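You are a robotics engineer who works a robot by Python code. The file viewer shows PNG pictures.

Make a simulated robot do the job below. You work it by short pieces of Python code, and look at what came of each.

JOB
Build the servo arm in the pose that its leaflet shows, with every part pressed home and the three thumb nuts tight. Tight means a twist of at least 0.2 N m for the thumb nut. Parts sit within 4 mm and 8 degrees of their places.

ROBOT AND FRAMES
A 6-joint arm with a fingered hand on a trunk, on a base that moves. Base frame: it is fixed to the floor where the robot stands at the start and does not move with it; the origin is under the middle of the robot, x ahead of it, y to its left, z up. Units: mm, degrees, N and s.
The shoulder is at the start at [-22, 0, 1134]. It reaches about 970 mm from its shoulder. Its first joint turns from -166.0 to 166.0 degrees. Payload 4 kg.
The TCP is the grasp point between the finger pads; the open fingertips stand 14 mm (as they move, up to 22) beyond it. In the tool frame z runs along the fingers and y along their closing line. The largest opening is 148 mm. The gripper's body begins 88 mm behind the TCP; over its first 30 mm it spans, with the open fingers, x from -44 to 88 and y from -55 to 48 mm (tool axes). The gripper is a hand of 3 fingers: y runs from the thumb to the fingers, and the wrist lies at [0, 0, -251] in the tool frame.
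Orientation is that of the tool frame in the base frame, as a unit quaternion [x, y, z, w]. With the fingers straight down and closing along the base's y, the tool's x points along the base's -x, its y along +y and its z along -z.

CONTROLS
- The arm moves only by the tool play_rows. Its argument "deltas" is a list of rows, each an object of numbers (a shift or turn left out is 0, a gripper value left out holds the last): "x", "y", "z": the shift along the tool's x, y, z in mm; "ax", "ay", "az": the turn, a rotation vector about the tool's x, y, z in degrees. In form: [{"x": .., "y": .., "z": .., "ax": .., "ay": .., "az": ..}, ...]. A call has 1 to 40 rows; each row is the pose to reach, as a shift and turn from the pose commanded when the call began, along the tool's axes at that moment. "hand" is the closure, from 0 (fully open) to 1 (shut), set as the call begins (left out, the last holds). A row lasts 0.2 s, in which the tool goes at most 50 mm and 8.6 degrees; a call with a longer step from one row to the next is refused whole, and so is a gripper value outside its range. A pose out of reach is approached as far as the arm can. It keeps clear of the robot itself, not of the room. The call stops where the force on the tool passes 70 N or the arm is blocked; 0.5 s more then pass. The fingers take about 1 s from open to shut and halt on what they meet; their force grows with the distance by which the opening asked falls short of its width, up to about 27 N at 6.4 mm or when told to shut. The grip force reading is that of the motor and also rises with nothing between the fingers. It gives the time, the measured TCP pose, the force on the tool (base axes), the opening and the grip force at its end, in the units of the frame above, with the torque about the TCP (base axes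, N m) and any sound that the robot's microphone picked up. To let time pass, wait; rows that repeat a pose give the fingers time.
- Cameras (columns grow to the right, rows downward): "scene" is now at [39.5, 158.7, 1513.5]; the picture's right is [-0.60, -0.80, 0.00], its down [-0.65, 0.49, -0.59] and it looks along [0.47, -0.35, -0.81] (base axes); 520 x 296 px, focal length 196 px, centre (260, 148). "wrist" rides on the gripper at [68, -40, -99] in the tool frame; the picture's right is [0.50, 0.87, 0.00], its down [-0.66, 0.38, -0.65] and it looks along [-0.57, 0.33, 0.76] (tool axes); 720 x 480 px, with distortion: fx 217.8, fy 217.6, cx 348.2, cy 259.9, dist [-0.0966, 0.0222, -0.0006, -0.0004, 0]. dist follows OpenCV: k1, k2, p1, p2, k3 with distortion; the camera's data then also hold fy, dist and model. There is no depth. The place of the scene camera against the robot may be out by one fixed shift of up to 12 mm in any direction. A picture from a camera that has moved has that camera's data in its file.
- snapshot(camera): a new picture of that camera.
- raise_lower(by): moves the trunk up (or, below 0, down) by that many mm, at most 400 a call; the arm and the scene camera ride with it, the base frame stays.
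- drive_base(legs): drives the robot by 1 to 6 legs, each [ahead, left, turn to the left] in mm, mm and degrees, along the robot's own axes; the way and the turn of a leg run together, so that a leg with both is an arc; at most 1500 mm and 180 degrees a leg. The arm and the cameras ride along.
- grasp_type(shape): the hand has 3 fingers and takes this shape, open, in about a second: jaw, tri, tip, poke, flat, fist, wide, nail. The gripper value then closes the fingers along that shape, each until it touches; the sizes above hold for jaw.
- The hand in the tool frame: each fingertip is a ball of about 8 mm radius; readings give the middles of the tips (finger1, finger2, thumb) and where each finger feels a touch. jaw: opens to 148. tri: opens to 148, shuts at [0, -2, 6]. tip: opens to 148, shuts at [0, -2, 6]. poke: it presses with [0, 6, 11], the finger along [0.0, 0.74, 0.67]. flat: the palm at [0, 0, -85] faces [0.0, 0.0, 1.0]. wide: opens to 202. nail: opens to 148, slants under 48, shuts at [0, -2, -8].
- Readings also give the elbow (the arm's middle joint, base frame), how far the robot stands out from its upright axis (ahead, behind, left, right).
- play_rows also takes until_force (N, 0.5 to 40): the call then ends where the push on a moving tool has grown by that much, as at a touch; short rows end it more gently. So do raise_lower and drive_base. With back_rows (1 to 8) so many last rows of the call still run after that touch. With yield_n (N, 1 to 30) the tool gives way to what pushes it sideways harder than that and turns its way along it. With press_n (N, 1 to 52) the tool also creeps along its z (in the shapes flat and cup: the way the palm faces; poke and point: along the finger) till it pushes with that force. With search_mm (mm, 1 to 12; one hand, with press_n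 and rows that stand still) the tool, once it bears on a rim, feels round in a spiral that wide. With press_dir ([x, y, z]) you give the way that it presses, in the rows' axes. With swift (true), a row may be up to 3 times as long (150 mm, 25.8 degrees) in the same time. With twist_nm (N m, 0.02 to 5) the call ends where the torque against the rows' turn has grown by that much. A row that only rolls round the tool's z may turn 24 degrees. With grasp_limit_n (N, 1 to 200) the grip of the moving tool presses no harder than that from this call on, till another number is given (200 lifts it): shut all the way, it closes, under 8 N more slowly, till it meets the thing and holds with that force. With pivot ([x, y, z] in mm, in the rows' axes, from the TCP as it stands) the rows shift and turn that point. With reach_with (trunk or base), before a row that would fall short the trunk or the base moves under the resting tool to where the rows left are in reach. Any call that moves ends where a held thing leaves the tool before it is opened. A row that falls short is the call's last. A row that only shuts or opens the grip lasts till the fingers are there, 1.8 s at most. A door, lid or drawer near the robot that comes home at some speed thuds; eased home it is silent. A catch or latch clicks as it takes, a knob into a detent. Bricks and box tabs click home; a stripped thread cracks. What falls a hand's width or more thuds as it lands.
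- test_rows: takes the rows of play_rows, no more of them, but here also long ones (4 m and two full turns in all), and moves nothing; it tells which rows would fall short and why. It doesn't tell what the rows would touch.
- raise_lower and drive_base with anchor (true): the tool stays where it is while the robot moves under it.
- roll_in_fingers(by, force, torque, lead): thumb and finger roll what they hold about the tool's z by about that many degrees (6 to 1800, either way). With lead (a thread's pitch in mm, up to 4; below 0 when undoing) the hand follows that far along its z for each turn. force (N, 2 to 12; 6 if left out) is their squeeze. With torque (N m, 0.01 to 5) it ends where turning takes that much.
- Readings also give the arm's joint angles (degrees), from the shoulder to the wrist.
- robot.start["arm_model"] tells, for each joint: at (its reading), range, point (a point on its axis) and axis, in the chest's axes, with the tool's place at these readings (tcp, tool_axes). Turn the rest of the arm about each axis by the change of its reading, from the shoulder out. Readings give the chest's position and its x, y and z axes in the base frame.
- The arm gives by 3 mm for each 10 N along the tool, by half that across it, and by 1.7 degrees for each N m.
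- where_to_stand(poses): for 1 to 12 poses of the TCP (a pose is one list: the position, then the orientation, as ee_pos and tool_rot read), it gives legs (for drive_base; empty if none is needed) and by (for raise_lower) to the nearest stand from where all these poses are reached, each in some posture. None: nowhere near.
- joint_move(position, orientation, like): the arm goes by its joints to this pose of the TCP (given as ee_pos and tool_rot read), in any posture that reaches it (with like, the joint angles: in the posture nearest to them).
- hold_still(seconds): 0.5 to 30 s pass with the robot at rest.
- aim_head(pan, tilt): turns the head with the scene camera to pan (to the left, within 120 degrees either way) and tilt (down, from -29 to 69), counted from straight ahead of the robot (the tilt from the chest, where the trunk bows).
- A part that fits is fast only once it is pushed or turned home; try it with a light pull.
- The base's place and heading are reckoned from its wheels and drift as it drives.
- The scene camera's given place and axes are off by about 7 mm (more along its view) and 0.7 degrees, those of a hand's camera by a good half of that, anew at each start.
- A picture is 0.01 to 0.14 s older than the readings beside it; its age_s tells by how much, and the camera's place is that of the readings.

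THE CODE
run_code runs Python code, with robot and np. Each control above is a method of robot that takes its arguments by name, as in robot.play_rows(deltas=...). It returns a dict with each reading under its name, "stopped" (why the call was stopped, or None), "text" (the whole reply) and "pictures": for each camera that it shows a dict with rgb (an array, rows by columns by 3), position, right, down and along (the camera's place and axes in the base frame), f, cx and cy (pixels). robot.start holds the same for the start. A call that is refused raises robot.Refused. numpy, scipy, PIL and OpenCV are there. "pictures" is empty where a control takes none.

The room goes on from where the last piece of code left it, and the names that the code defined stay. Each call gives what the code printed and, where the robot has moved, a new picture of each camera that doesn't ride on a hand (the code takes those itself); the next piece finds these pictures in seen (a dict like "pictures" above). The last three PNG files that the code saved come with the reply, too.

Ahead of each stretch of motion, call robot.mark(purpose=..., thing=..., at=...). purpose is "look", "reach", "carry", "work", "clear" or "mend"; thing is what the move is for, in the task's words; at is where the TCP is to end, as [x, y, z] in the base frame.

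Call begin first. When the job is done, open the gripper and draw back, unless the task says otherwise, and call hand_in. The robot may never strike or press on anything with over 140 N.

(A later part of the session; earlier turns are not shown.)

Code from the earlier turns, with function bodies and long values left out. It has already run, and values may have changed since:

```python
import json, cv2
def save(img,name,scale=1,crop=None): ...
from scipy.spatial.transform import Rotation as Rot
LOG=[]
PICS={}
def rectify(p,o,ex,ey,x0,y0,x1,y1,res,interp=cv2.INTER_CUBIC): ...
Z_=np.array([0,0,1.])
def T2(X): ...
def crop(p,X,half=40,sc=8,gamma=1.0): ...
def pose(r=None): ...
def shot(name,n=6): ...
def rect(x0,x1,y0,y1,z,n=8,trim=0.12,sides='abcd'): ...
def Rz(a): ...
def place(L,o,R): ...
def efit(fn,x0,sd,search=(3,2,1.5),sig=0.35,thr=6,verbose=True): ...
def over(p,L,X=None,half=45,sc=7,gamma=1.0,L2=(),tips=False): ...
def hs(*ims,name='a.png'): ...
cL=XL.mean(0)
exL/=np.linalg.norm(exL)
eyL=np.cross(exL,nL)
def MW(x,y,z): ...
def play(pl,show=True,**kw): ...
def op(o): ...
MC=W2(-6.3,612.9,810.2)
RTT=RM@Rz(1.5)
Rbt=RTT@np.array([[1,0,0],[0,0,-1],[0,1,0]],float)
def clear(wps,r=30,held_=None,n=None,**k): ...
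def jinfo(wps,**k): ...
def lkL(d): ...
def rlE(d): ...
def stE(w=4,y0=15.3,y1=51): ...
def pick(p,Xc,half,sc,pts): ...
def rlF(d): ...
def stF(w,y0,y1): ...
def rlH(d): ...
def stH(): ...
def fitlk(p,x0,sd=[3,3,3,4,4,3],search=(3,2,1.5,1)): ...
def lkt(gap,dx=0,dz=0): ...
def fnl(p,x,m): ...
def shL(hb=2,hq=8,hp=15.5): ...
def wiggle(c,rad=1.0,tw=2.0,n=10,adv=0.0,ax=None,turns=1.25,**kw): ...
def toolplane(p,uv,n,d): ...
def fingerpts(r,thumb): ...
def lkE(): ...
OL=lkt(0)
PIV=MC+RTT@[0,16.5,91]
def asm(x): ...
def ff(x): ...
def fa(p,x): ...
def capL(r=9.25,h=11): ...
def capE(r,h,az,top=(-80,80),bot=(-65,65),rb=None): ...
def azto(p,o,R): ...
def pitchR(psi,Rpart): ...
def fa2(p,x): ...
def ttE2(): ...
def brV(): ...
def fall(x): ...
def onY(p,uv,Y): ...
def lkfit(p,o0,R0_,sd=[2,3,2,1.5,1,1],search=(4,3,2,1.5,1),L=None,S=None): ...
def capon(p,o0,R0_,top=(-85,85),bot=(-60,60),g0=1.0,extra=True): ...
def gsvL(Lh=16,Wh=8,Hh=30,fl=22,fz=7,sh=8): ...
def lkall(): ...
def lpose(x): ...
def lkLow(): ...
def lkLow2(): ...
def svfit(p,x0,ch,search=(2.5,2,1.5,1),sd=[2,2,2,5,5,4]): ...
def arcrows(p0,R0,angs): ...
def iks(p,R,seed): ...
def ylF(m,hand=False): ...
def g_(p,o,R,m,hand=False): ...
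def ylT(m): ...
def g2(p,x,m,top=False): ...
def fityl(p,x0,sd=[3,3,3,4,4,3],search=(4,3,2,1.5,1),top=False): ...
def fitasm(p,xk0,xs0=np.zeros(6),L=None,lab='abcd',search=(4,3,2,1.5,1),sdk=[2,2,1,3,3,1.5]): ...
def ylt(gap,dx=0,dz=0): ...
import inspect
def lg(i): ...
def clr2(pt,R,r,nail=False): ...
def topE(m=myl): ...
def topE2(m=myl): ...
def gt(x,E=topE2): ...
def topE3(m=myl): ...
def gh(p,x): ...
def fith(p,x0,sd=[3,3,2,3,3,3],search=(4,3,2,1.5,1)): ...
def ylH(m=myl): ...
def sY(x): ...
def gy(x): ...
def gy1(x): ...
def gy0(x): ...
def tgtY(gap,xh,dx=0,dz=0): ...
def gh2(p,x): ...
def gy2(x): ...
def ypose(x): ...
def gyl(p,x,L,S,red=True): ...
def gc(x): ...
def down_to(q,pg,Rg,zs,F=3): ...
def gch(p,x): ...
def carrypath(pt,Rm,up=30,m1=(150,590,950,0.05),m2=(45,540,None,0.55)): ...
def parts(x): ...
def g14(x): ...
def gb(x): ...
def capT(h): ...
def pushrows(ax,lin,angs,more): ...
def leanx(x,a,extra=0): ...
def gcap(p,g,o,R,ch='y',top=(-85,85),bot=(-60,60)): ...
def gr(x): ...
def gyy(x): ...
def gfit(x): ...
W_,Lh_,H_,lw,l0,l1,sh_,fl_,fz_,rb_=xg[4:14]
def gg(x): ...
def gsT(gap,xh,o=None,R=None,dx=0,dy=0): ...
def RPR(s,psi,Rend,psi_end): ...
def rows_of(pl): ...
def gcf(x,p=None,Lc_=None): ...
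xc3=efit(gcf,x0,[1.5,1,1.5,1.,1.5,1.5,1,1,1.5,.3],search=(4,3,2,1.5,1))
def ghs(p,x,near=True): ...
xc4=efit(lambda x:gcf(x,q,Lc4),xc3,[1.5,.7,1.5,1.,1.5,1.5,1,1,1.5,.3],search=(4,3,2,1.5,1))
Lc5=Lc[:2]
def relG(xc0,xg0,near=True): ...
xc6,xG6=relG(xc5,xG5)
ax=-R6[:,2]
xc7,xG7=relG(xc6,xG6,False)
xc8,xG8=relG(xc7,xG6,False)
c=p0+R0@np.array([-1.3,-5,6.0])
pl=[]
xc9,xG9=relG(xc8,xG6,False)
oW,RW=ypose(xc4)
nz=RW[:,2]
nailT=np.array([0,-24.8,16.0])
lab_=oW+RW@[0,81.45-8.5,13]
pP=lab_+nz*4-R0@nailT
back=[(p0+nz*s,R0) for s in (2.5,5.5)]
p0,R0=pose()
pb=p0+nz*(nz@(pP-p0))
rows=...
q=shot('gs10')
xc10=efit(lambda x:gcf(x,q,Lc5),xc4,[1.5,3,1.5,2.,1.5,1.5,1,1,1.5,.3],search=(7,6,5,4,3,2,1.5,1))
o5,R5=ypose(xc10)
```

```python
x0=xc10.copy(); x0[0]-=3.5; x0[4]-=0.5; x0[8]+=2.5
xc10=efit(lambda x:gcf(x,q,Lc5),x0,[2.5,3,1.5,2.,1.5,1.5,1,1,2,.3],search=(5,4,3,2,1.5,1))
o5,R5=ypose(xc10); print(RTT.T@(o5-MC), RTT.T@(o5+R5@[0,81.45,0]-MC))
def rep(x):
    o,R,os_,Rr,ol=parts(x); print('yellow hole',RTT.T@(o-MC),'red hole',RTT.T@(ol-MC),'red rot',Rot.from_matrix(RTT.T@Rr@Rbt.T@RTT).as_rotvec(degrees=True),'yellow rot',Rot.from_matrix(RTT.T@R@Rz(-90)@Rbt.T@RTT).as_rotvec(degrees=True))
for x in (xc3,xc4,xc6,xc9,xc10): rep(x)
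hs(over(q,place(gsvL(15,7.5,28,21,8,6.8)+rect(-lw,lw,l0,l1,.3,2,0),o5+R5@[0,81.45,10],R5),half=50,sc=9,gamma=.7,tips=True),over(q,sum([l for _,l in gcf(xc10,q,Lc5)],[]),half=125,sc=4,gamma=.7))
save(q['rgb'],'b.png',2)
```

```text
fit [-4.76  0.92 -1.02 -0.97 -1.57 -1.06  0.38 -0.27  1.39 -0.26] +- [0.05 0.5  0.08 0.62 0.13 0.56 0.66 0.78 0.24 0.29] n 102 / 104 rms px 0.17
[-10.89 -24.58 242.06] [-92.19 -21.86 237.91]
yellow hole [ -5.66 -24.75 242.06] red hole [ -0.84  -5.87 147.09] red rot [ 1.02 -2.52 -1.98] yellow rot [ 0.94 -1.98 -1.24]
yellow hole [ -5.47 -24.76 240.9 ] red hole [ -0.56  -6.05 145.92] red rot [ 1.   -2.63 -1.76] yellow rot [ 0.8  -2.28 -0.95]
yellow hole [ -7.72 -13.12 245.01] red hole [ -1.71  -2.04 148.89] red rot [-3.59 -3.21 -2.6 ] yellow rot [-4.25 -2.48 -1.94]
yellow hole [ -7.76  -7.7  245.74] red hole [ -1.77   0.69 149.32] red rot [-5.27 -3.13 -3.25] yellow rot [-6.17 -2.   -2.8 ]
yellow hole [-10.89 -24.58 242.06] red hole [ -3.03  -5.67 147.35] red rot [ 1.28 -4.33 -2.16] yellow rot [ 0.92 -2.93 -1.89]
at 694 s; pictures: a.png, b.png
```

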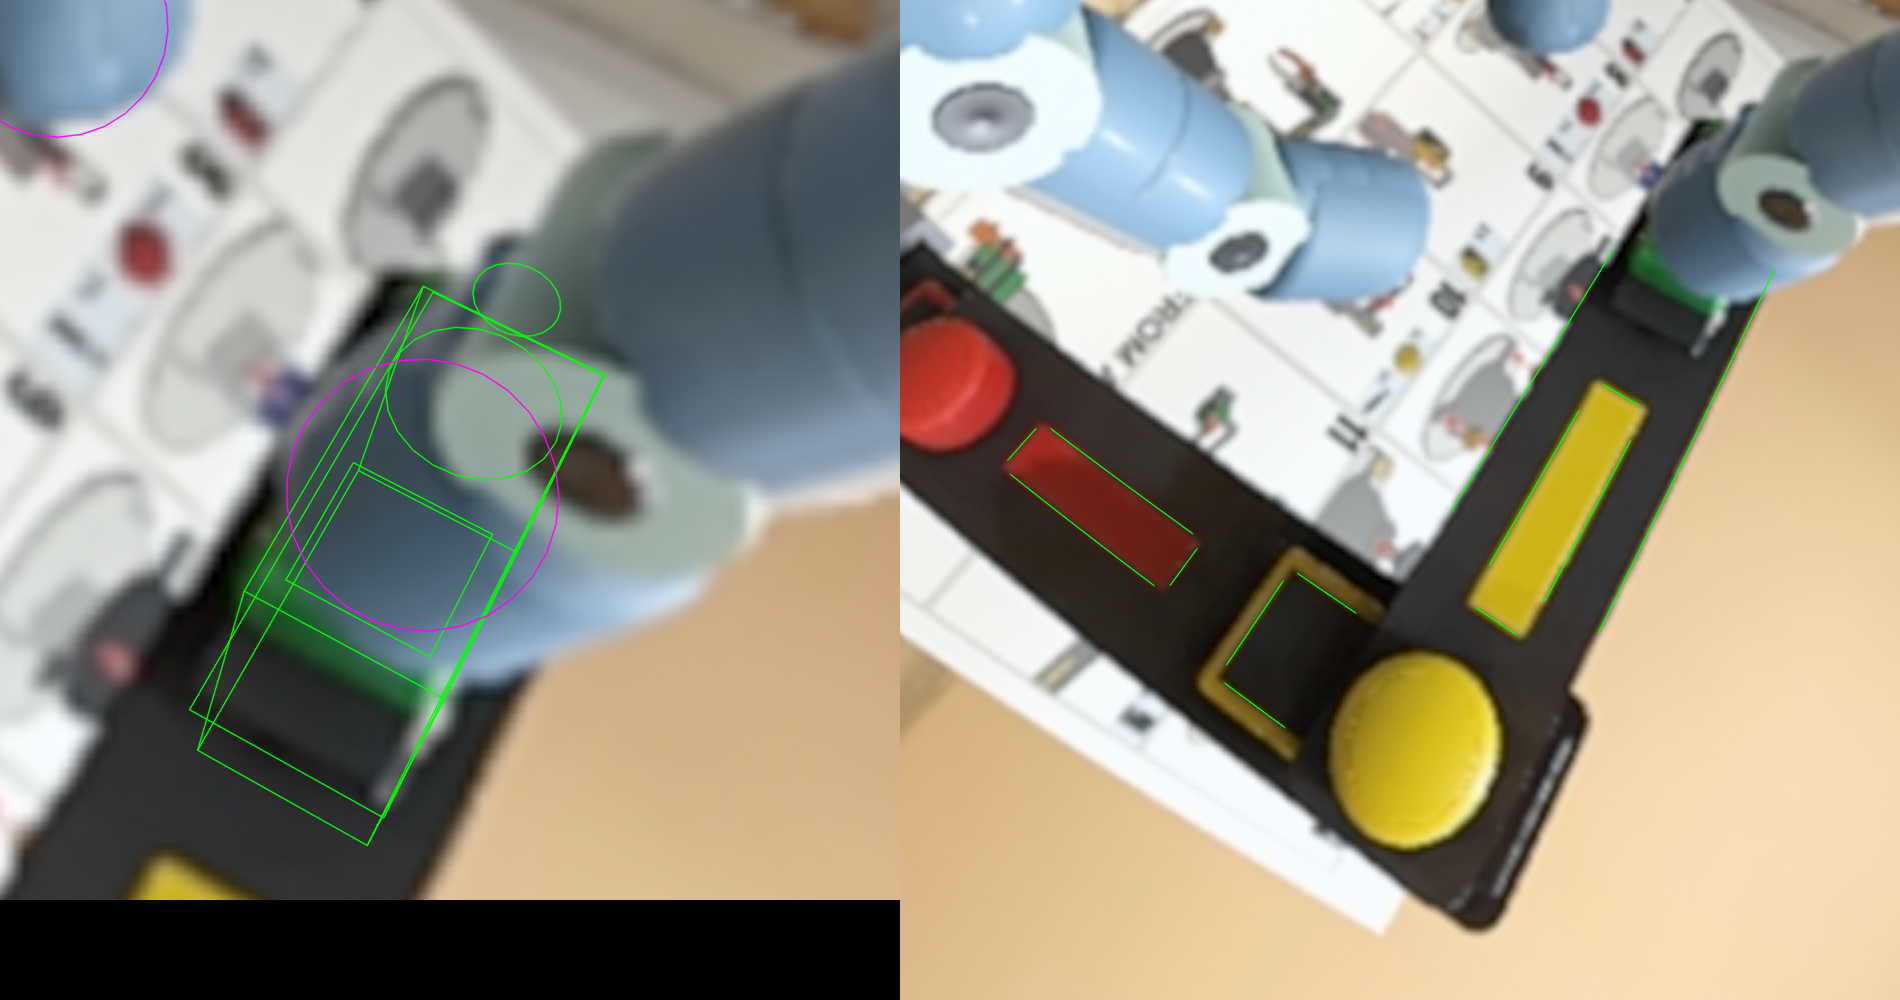

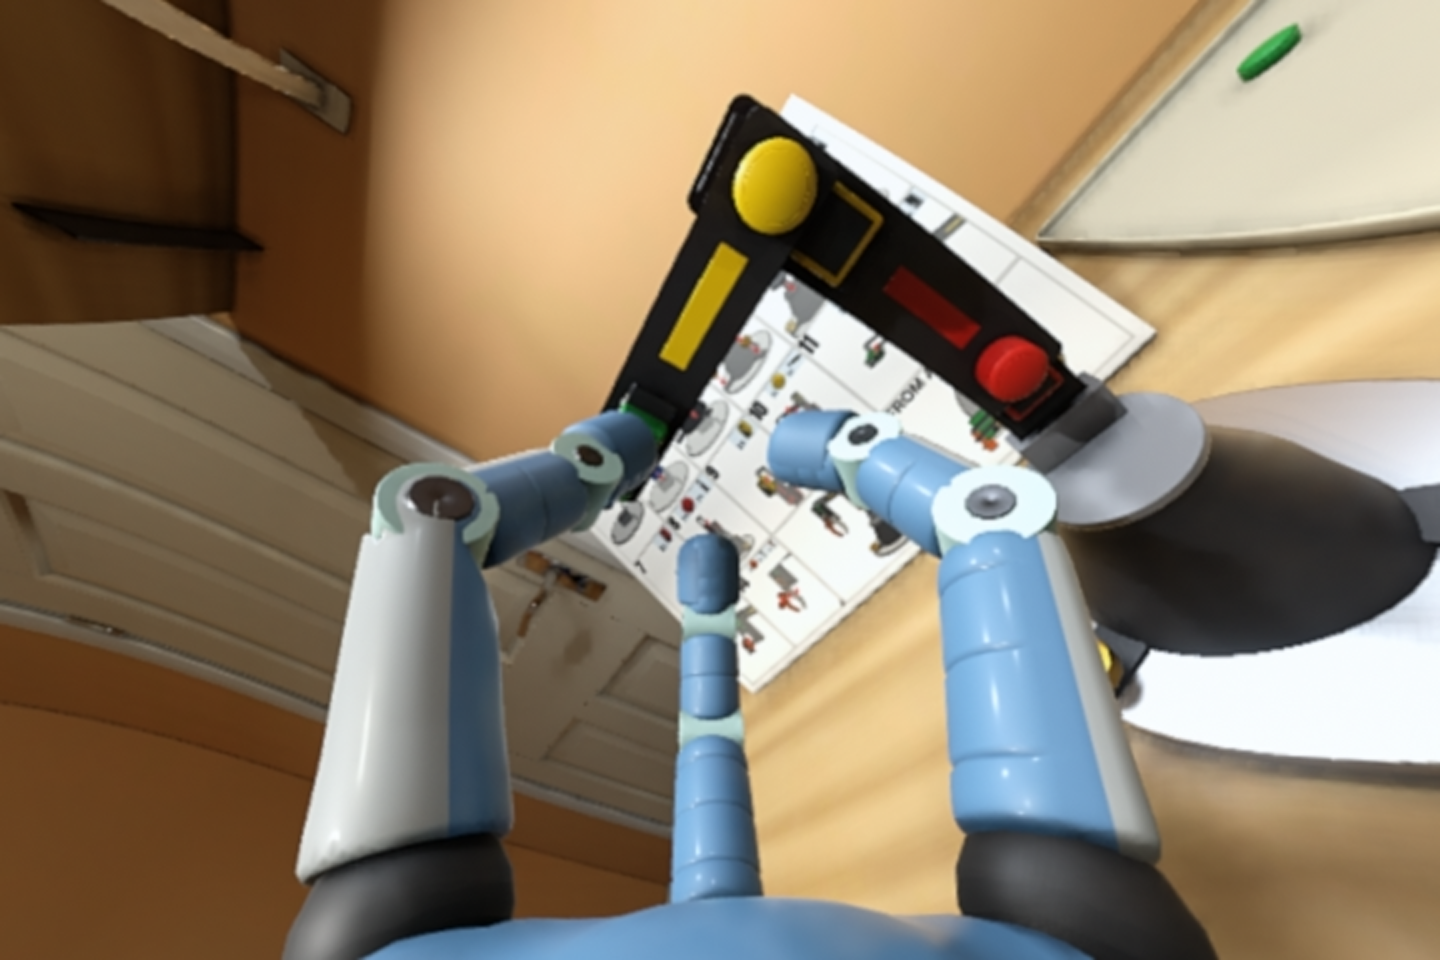

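```python
for i in range(205,232):
    r_=LOG[i]
    if 'ee_pos' in r_: print(i,r_['time_s'],T2(r_['ee_pos']).round(1),'F',T2(np.array(r_['wrist_force'])).round(1),'T',T2(np.array(r_['torque'])).round(2),r_['opening'],[l for l in r_['text'].split('\n') if 'heard' in l],(r_['stopped'] or '')[:30])
print([k for k in PICS if k.startswith('br') or k.startswith('tt') or k.startswith('L')])
print(T2(cL),T2(exL),T2(eyL))
```

```text
205 406.2 [  2.6 683.2 833.5] F [ 0.2 -0.5 -0.2] T [-0.06  0.01  0.02] 32.8 [] 
206 408.7 [  1.8 683.3 832.7] F [-1.6  1.9 -0.6] T [0.04 0.08 0.22] 21.6 [] 
207 409.8 [  1.9 684.1 834.4] F [-3.3  3.7  0.9] T [-0.05  0.   -0.12] 33.6 [] 
208 413.8 [  1.7 681.3 834. ] F [-0.2 -0.6 -0.4] T [0.15 0.04 0.23] 24.8 [] stopped in row 10: the torque 
209 415.1 [  2.1 681.  839.5] F [-0.4 -3.  13.2] T [-0.05  0.25  0.11] 21.9 [] stopped in row 4: the torque g
210 417.1 [  2.3 684.1 834.6] F [-3.1  4.2  0.9] T [ 0.04  0.06 -0.18] 32.3 [] 
211 420.9 [  2.4 683.3 831.7] F [0.5 0.4 1.2] T [-0.02 -0.07  0.35] 18.5 [] stopped in row 10: the torque 
212 423.2 [  7.  683.8 912.3] F [-0.3 -0.7 -0.8] T [0.01 0.   0.  ] 33.4 [] 
213 427.2 [381.  861.1 880.3] F [ 0.1  0.5 -0.9] T [-0.01  0.04  0.03] 71.3 [] 
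214 428.3 [379.2 861.9 849.4] F [ 0.2 -0.8 -0.3] T [-0.02 -0.   -0.01] 71.3 [] 
215 429.6 [379.3 862.  849.7] F [ 0.7 -0.7 -0.2] T [-0.    0.03  0.01] 53.6 [] 
216 433.8 [ -5.9 609.9 938.3] F [ 0.3 -0.6  0. ] T [-0.    0.02  0.03] 53.7 [] 
217 437.6 [ -4.1 610.9 898.3] F [-0.6 -2.6  5. ] T [-0.32 -0.29 -0.07] 45.1 ['heard: snap'] stopped in row 17: the force o
218 439.7 [ 36.1 626.9 941.6] F [ 0.5  0.1 -0.7] T [ 0.   -0.02  0.02] 66.1 [] 
219 443.1 [464.8 876.8 847.6] F [ 0.2 -0.6  0.1] T [ 0.04 -0.    0.01] 42.8 [] 
220 444.9 [464.3 879.  822.3] F [-0.1 -0.3  2.4] T [ 0.05 -0.01 -0.03] 42.4 [] 
221 446.0 [464.3 879.1 821. ] F [-0.1 -0.1  0.1] T [0.   0.04 0.01] 32.7 [] 
222 447.4 [439.5 844.5 881.5] F [-0.6 -0.7 -0.5] T [ 0.   -0.02  0.  ] 32.1 [] 
223 451.2 [  39.5  616.8 1002.2] F [ 0.2  0.2 -0.4] T [ 0.   -0.01 -0.02] 32.7 [] 
224 453.2 [ -5.2 625.6 989.2] F [ 0.3  0.2 -0.8] T [ 0.01 -0.01 -0.01] 32.8 [] 
225 456.5 [ -5.5 627.3 962.2] F [0.7 0.5 3.3] T [ 0.07  0.05 -0.02] 33.5 [] 
226 457.9 [ -5.4 627.6 962.5] F [ 0.3 -0.1  3.2] T [ 0.01  0.02 -0.01] 33.5 [] stopped in row 4: the force on
227 459.6 [ -5.1 627.6 961.1] F [ 3.   0.7 16.5] T [ 0.1  -0.23  0.04] 32.1 [] 
228 461.1 [ -6.7 626.7 964.8] F [ 1.5 -1.   0.1] T [-0.02 -0.06 -0.04] 32.2 [] 
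229 462.0 [ -4.9 626.9 966.5] F [-1.   0.1  0.4] T [-0.03  0.08  0.03] 32.6 [] 
230 464.4 [ -2.9 627.7 961. ] F [ 6.4  0.3 30.9] T [ 0.13 -0.41 -0.01] 31.7 [] 
231 465.8 [ -1.7 597.6 967.1] F [-0.2  0.8 -0.6] T [-0.02 -0.    0.02] 47.1 [] 
['L1', 'L2', 'L3', 'L4', 'L5', 'tt0', 'tt1', 'tt2', 'tt3', 'br0', 'br1', 'br2', 'br3', 'br4', 'br5', 'br6', 'br7', 'br8', 'br9', 'br10', 'br11']
[-112.13  820.75  950.83] [ 1.   -0.01  0.  ] [-0.   -0.5  -0.87]
at 694 s; pictures: none, as the robot has not moved
```

```python
for k in ('L1','L2','L3','L4','L5'): print(k,T2(PICS[k]['position']).round(), np.round((PICS[k]['position']-cL)@np.array([exL,eyL,np.cross(exL,eyL)]).T))
im=rectify(PICS['L3'],cL,exL,eyL,-220,-160,220,160,4); save(im,'a.png')
```

```text
L1 [-100.  724. 1028.] [  13.  -18. -122.]
L2 [-45. 683. 957.] [  67.   63. -122.]
L3 [-222.  685.  956.] [-109.   63. -121.]
L4 [-222.  636.  896.] [-109.  140. -133.]
L5 [-45. 631. 897.] [  69.  142. -137.]
at 694 s; pictures: a.png
```

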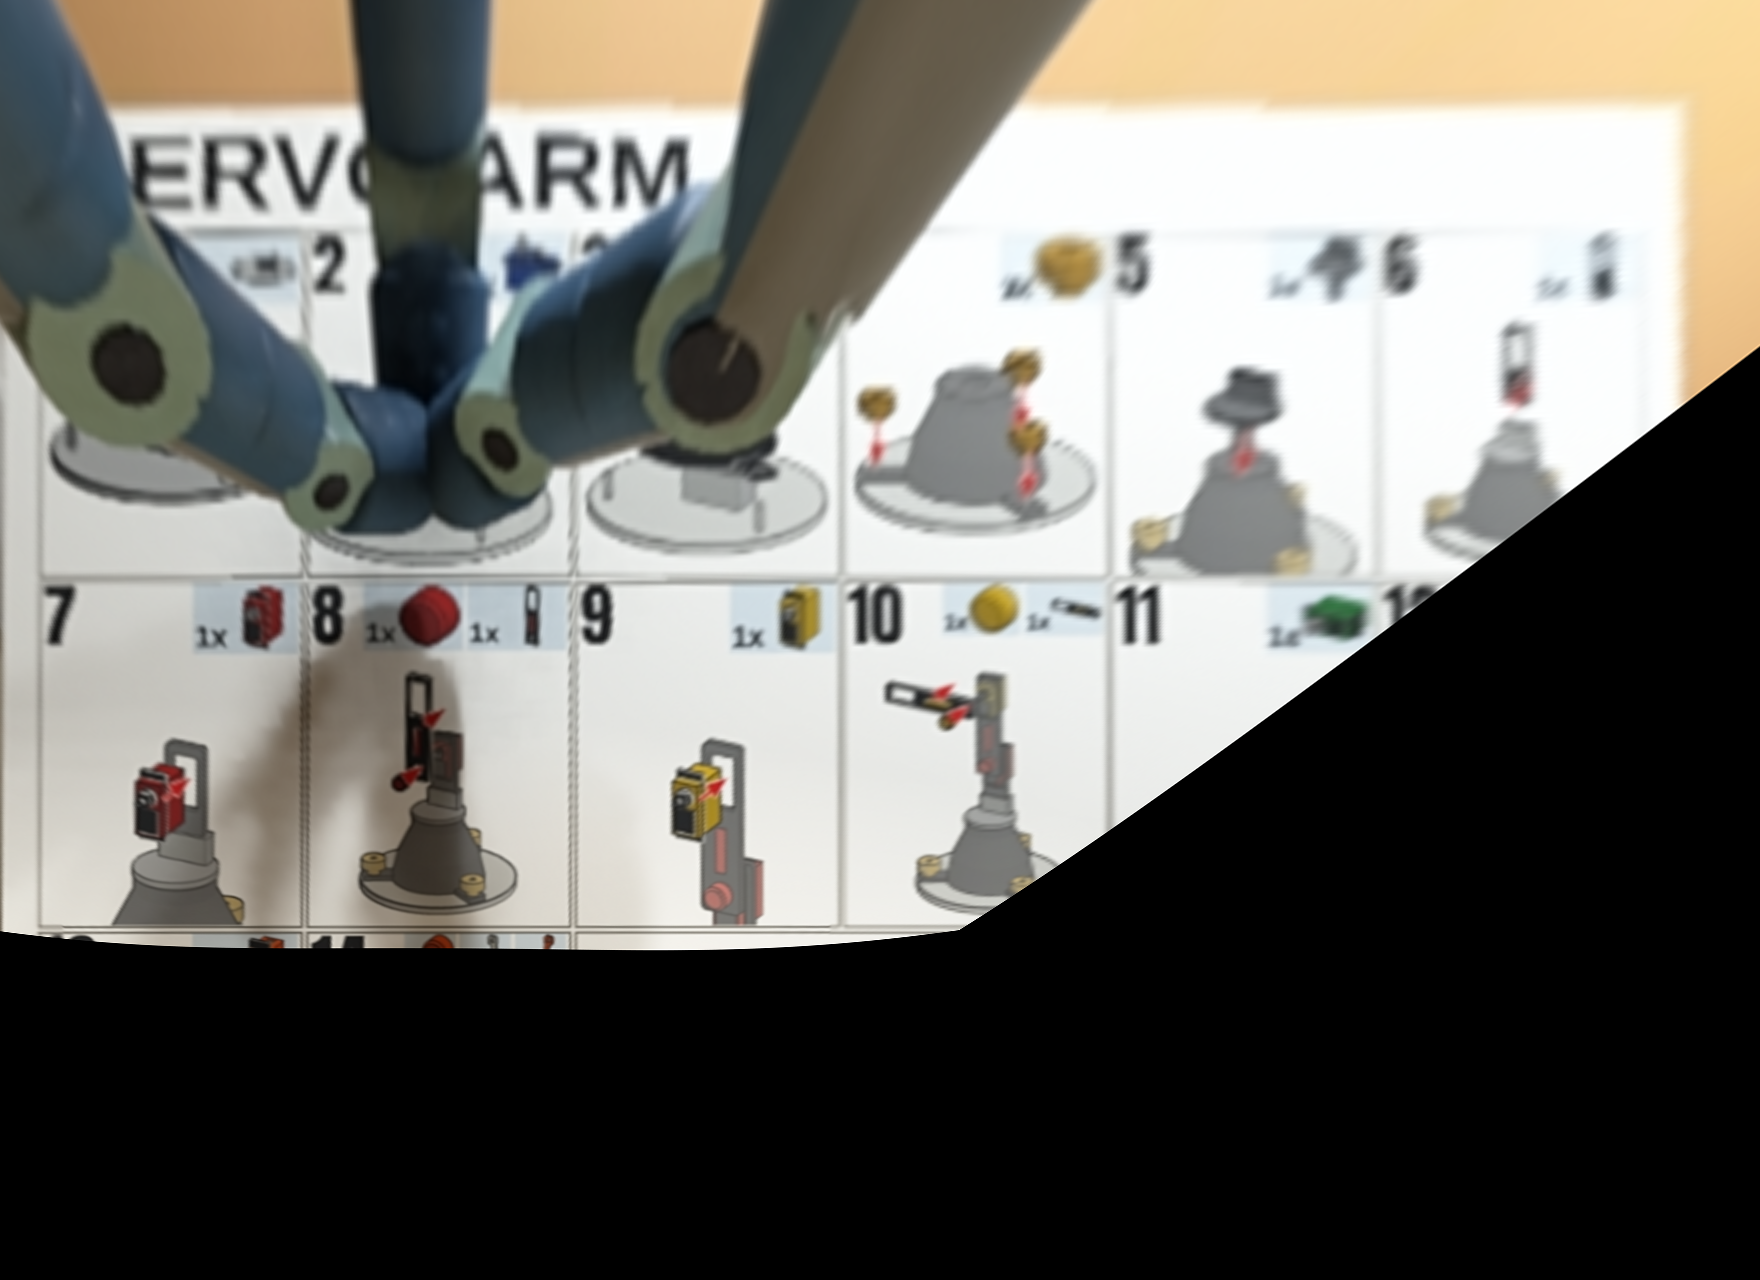

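```python
a=rectify(PICS['L1'],cL,exL,eyL,55,-105,195,-12,7); b=rectify(PICS['L3'],cL,exL,eyL,-212,-18,-142,75,7)
hs(a,b,name='a.png')
a=rectify(PICS['L4'],cL,exL,eyL,-212,70,-5,165,4.6); b=rectify(PICS['L5'],cL,exL,eyL,-10,70,197,165,4.6)
hs(a,b,name='b.png')
Xb=MW(0,15,95)
hs(crop(PICS['br11'],Xb,70,6,.7)[0],crop(PICS['gs3'],Xb,70,6,.7)[0],name='c.png')
```

```text
at 694 s; pictures: a.png, b.png, c.png
```

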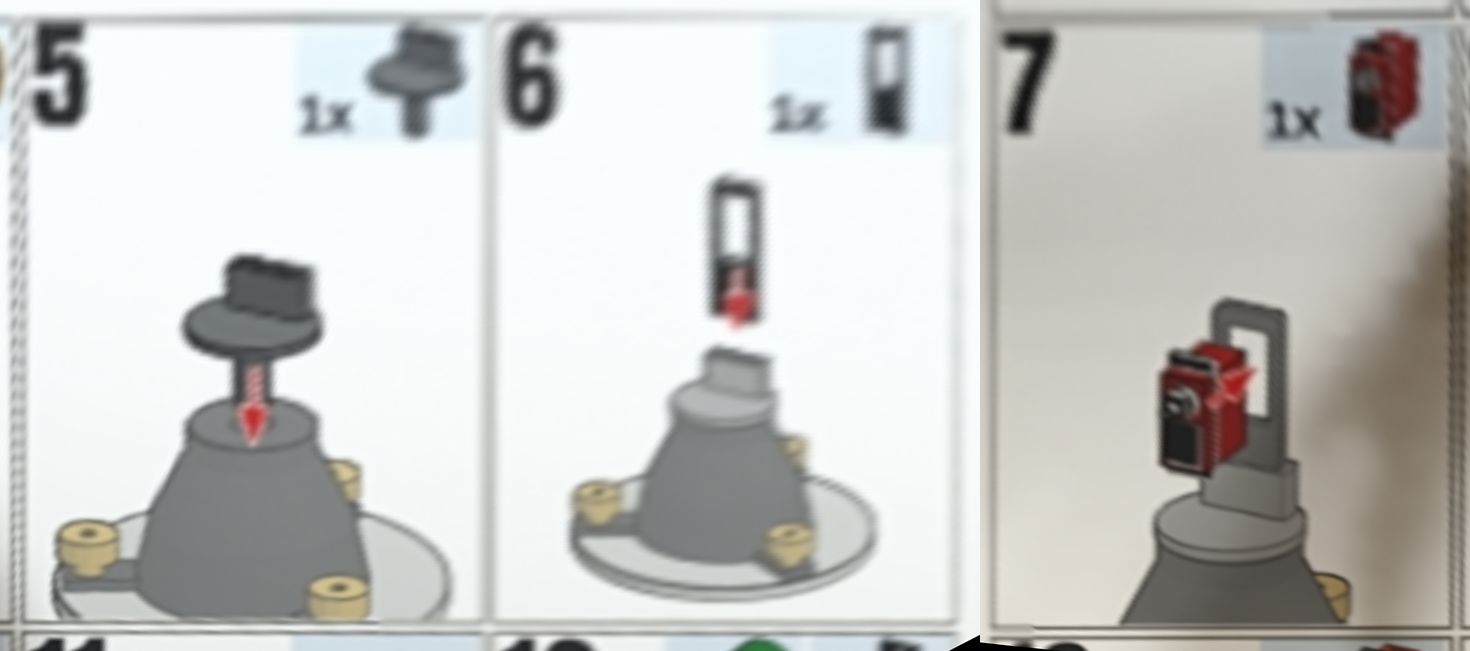

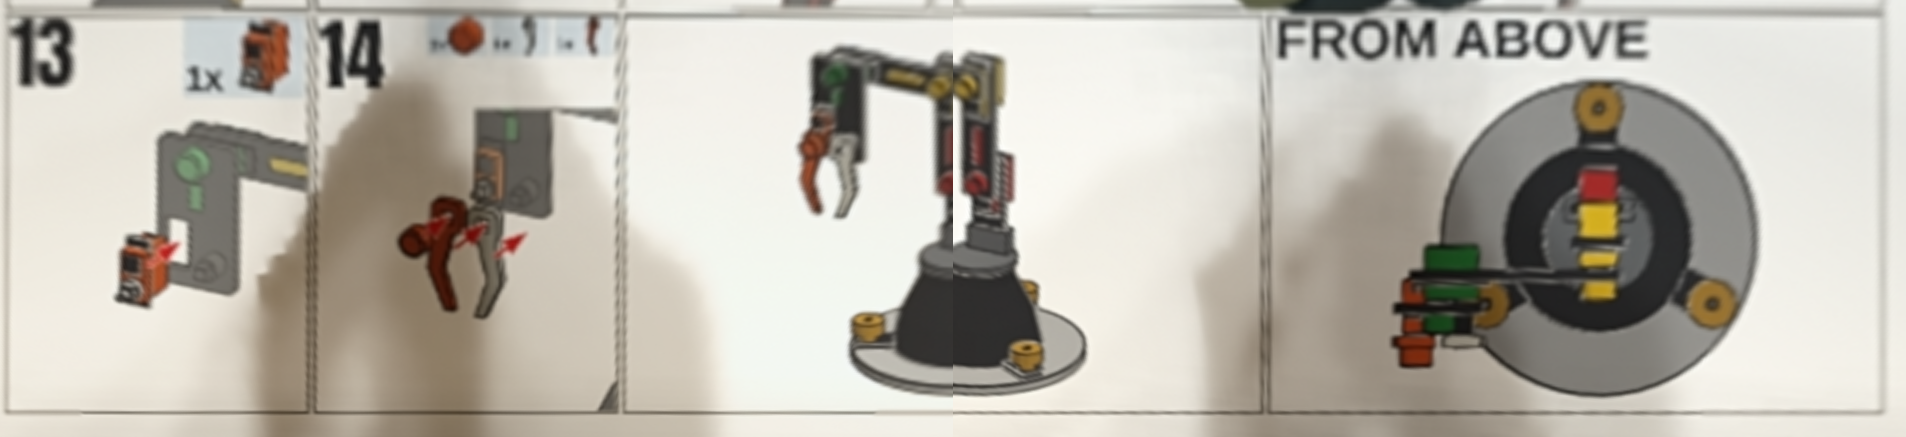

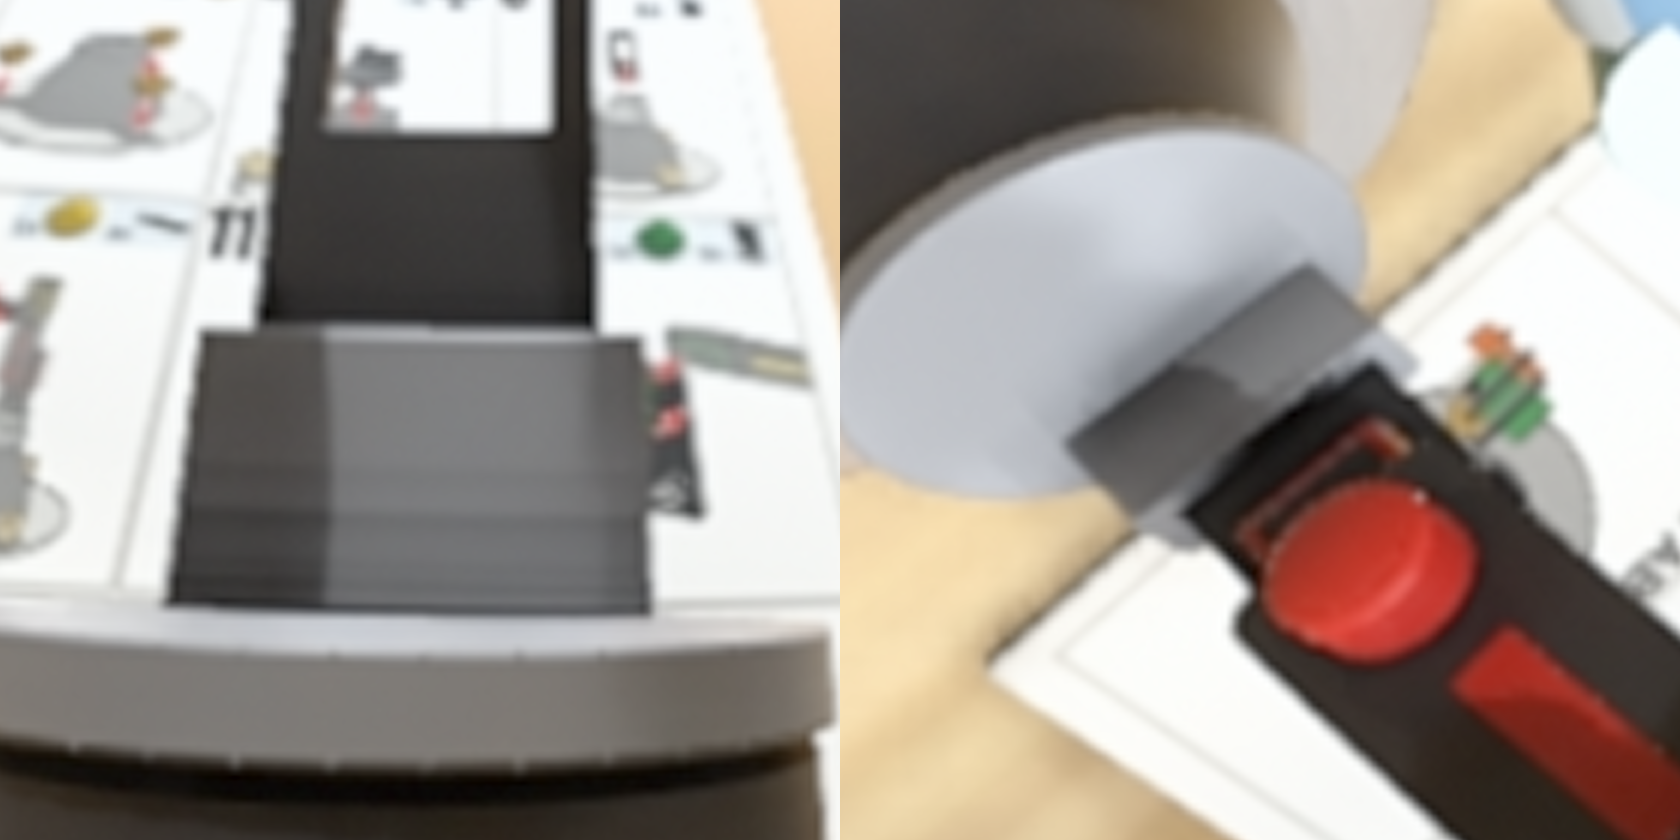

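```python
a=rectify(PICS['L3'],cL,exL,eyL,-192,18,-152,68,22); b=rectify(PICS['L4'],cL,exL,eyL,-192,18,-152,68,22)
a=np.ascontiguousarray(a)
for x in range(0,880,100): cv2.line(a,(x,0),(x,8),(255,0,0),1); cv2.putText(a,str(x),(x+2,20),0,.4,(255,0,0))
for y in range(0,1100,100): cv2.line(a,(0,y),(8,y),(255,0,0),1); cv2.putText(a,str(y),(10,y+4),0,.4,(255,0,0))
hs(a,b,name='a.png')
print(RTT.T@(PIV-MC), RTT.T@(OL-MC))
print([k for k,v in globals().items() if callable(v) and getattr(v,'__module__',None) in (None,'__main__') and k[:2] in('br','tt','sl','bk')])
for k in ('tt0','tt1','tt2','tt3','br0','br1','br2','br3','br4','br5','br6','br7','br8','br9','br10','br11'): print(k,T2(PICS[k]['tcp']).round(1),T2(PICS[k]['position']).round())
```

```text
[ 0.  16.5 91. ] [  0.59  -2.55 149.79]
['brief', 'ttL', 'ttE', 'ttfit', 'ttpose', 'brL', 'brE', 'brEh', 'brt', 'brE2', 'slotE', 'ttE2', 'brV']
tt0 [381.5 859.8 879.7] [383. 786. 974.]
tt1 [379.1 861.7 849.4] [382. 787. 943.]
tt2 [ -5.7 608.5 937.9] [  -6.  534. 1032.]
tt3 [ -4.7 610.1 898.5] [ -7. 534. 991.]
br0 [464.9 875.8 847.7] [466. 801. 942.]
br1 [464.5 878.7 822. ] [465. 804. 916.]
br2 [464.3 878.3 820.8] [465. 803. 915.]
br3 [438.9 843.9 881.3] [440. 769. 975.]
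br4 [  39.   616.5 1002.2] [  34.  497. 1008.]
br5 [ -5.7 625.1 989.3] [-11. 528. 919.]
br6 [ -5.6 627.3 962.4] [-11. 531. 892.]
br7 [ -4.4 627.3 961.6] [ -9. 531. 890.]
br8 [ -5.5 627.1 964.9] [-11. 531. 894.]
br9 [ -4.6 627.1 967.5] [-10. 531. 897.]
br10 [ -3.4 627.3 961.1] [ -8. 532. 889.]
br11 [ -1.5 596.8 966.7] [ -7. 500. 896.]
at 694 s; pictures: a.png
```

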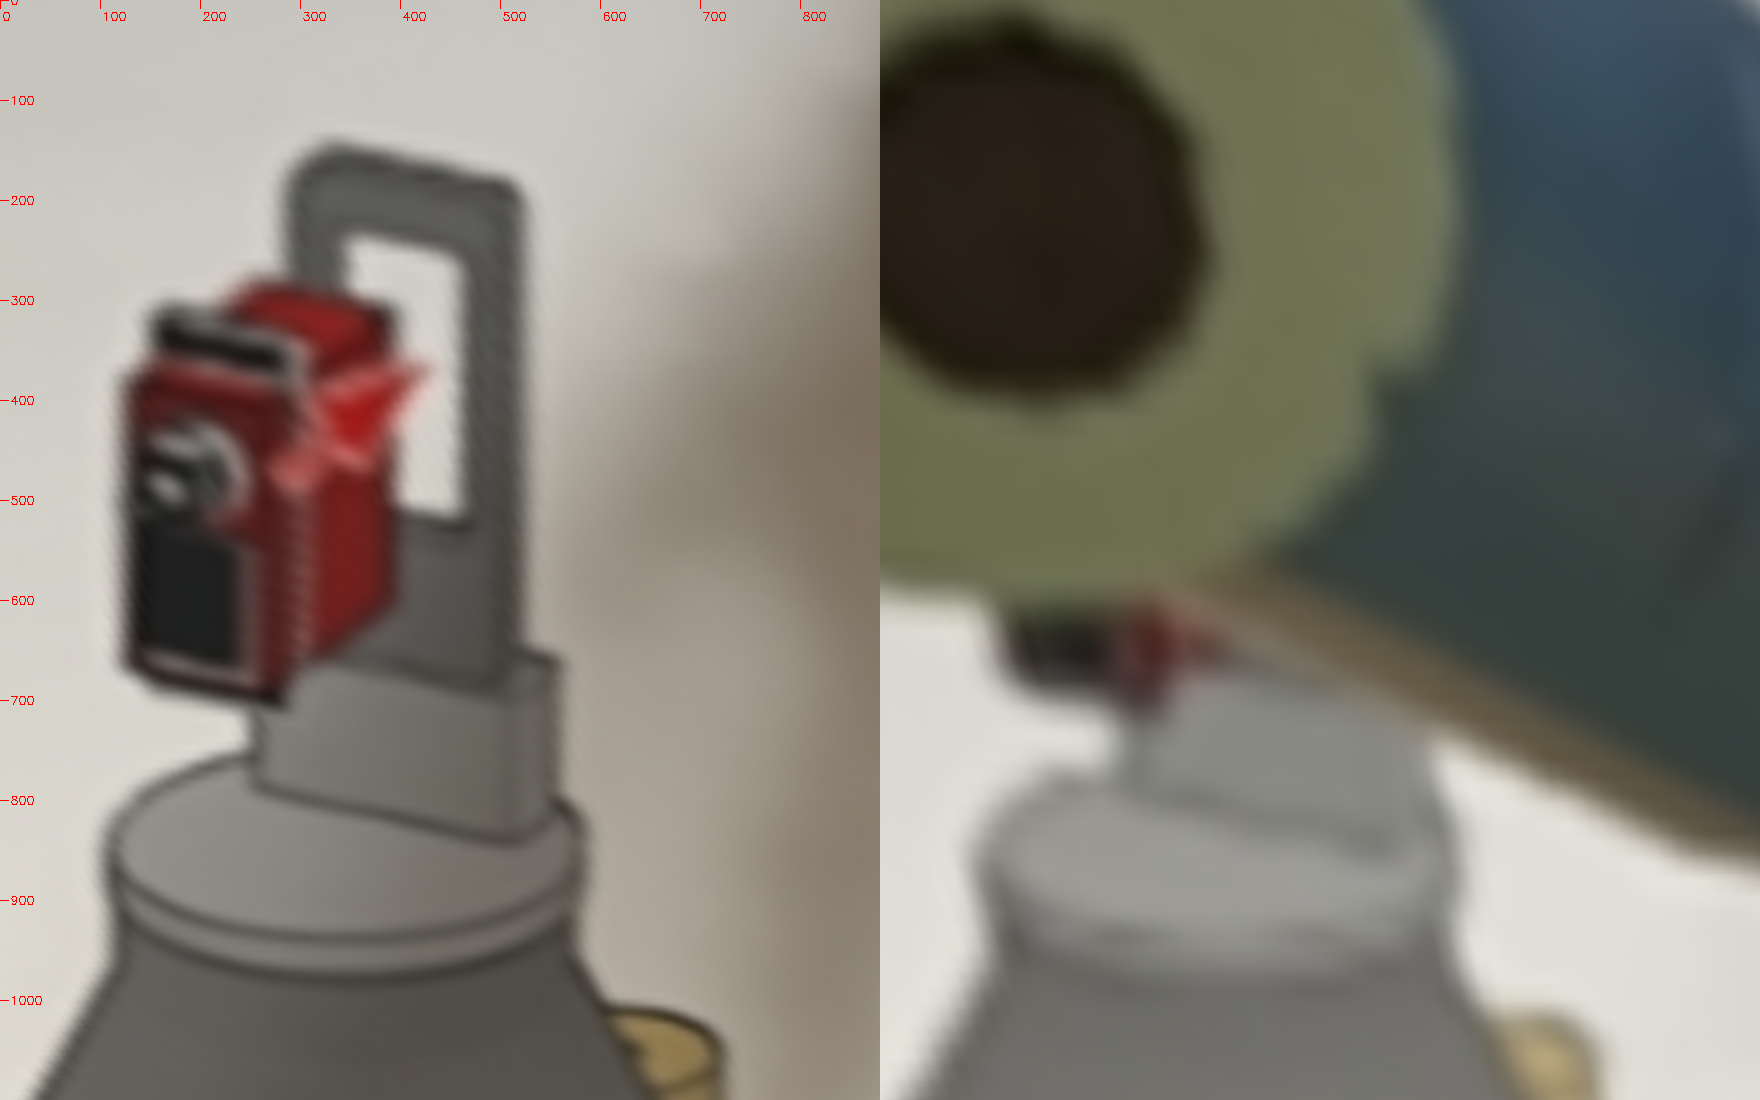

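```python
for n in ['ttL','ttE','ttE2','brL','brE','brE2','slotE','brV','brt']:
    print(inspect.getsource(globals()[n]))
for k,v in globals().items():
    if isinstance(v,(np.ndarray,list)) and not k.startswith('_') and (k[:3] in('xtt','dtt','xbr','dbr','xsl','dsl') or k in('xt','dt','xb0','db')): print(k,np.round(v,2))
print(RTT.T@(OL-MC))
save(PICS['br11']['rgb'],'a.png',2)
```

```text
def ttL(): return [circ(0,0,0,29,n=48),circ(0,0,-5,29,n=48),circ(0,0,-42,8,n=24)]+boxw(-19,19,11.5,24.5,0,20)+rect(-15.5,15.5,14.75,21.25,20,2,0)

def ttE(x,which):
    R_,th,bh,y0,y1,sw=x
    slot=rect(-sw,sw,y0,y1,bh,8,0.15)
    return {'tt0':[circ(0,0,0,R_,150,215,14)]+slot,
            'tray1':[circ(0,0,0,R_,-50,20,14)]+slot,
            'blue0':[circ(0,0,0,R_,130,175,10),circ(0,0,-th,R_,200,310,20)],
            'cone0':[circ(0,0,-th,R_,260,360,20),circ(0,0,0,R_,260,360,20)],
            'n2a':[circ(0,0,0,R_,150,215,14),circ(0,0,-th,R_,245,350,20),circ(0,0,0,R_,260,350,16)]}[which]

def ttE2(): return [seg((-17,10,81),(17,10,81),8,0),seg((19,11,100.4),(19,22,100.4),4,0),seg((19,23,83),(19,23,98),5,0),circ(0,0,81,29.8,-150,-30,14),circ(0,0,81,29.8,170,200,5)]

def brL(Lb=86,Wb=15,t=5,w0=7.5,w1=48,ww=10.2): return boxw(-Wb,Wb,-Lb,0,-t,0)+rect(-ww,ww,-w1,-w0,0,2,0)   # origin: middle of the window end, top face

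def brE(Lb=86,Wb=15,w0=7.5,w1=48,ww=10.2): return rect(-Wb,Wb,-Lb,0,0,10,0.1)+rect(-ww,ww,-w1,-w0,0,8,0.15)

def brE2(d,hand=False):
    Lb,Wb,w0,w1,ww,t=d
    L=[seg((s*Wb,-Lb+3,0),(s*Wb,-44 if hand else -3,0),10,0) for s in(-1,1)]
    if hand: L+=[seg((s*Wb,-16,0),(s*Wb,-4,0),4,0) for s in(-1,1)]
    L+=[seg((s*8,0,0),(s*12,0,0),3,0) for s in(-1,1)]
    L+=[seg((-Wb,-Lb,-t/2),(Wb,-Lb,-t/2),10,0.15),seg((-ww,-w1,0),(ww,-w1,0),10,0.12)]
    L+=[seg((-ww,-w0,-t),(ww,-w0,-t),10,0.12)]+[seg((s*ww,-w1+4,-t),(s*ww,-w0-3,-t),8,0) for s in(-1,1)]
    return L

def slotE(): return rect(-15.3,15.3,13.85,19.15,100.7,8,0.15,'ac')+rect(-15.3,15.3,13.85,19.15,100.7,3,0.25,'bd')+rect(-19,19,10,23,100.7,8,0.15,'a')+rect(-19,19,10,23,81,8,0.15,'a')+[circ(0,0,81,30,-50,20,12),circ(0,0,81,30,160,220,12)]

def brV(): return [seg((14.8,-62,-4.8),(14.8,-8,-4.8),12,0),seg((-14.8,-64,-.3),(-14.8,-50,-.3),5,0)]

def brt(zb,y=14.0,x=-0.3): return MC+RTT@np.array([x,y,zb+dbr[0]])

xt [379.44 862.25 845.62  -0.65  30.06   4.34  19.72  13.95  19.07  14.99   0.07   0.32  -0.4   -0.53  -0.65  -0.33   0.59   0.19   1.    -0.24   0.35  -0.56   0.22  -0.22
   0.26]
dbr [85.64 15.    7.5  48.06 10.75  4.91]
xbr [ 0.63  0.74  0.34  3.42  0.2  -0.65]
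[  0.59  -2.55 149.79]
at 694 s; pictures: a.png
```

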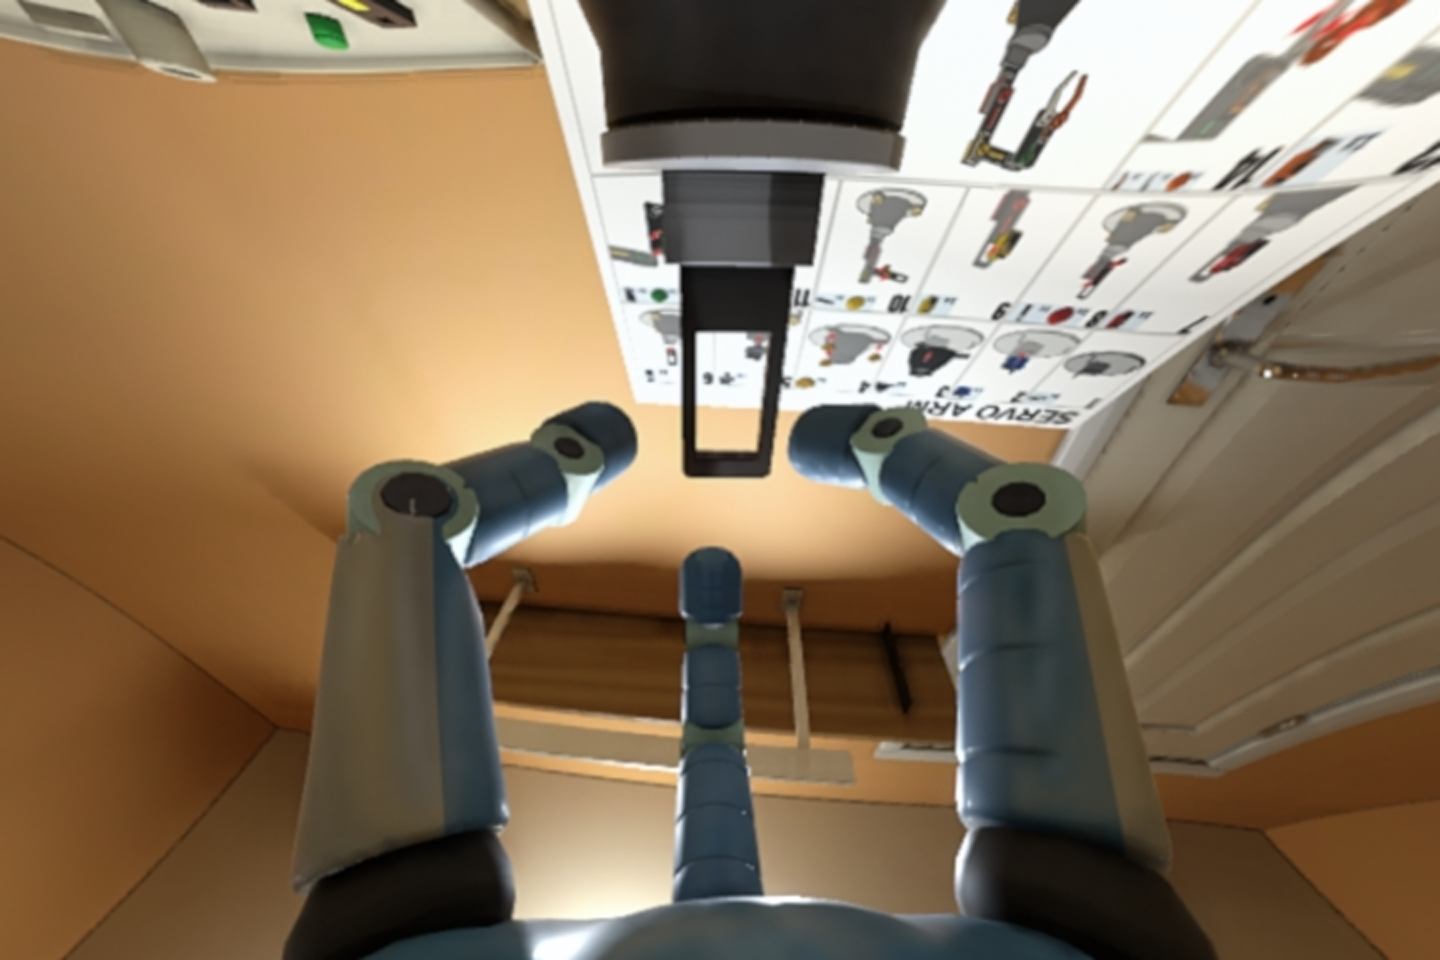

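```python
o5,R5=ypose(xc10); nz=R5[:,2]
nail=q['tcp']+q['R']@nailT; rel=R5.T@(nail-o5)-[0,81.45,0]; print(rel)
p0,R0=pose(); lat=R5@np.array([0.3-rel[0],-8.5-rel[1],0])
g=rel[2]-12.8
pl=[(p0+lat*0.6,R0),(p0+lat-nz*g*0.5,R0),(p0+lat-nz*g,R0)]
c0=nail+lat-nz*g
for a,_ in arcrows(c0,R0,[1.0,2.0,3.0,4.0,4.8]): pl.append((pl[2][0]+a-c0,R0))
ax2=Rot.from_rotvec(-RTT[:,0]*np.radians(5)).as_matrix()@(-nz); pe=pl[-1][0]
pl+=[(pe+ax2*s+Z_*0.2*s,R0) for s in (1.5,3,4.2,5.4,6.6,7.8,9,10,11)]
robot.mark(purpose='work',thing='green servo',at=[float(v) for v in pe+ax2*5])
plG=pl
r=play(pl,until_force=4.5)
q=shot('gs11')
xc11=efit(lambda x:gcf(x,q,Lc5),leanx(xc10,6),[2.5,3,1.5,2.,1.5,1.5,1,1,2,.3],search=(8,6,5,4,3,2,1.5,1)); rep(xc11)
o5,R5=ypose(xc11); print('nail',R5.T@(q['tcp']+q['R']@nailT-o5)-[0,81.45,0])
hs(crop(q,o5+R5@[0,70,5],40,11,.6)[0],over(q,sum([l for _,l in gcf(xc11,q,Lc5)],[]),half=125,sc=4,gamma=.7))
```

```text
[  0.13 -13.8   18.9 ]
t 697.9 bench [ -92.23  591.33 1027.64] off [-0.73 -2.58  1.03] [ 0.28 -0.1   0.06] F [-0.39 -3.18  1.4 ] T [ 0.09 -0.01  0.02] open 34.7 gf 0.0
    fingertips: [[22.4, 13.4, 5.5], [-22.7, 12.2, 5.3], [-0.1, -26.4, 5.7]]
    touch: [-, -, [-0.3, -27.4, 14.9]]
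    joint angles: [-66.4, 50.6, 0.0, 112.2, -110.0, 97.6, -18.5]
    heard: snap
    stopped in row 17: the force on the tool changed by as much as was asked; the commanded pose now lies on the row's line, as far along as the tool got
fit [-4.59 15.98  2.8  -4.55 -1.25 -2.29 -1.51  0.07  1.5  -0.37] +- [0.05 0.41 0.08 0.59 0.12 0.49 0.62 0.75 0.2  0.29] n 102 / 104 rms px 0.2
yellow hole [-10.73  -9.52 245.87] red hole [ -3.15   0.02 149.76] red rot [-4.24 -4.12 -3.02] yellow rot [-2.69 -2.66 -3.09]
nail [ 0.77 -8.65 10.03]
at 698 s; pictures: scene, a.png
```

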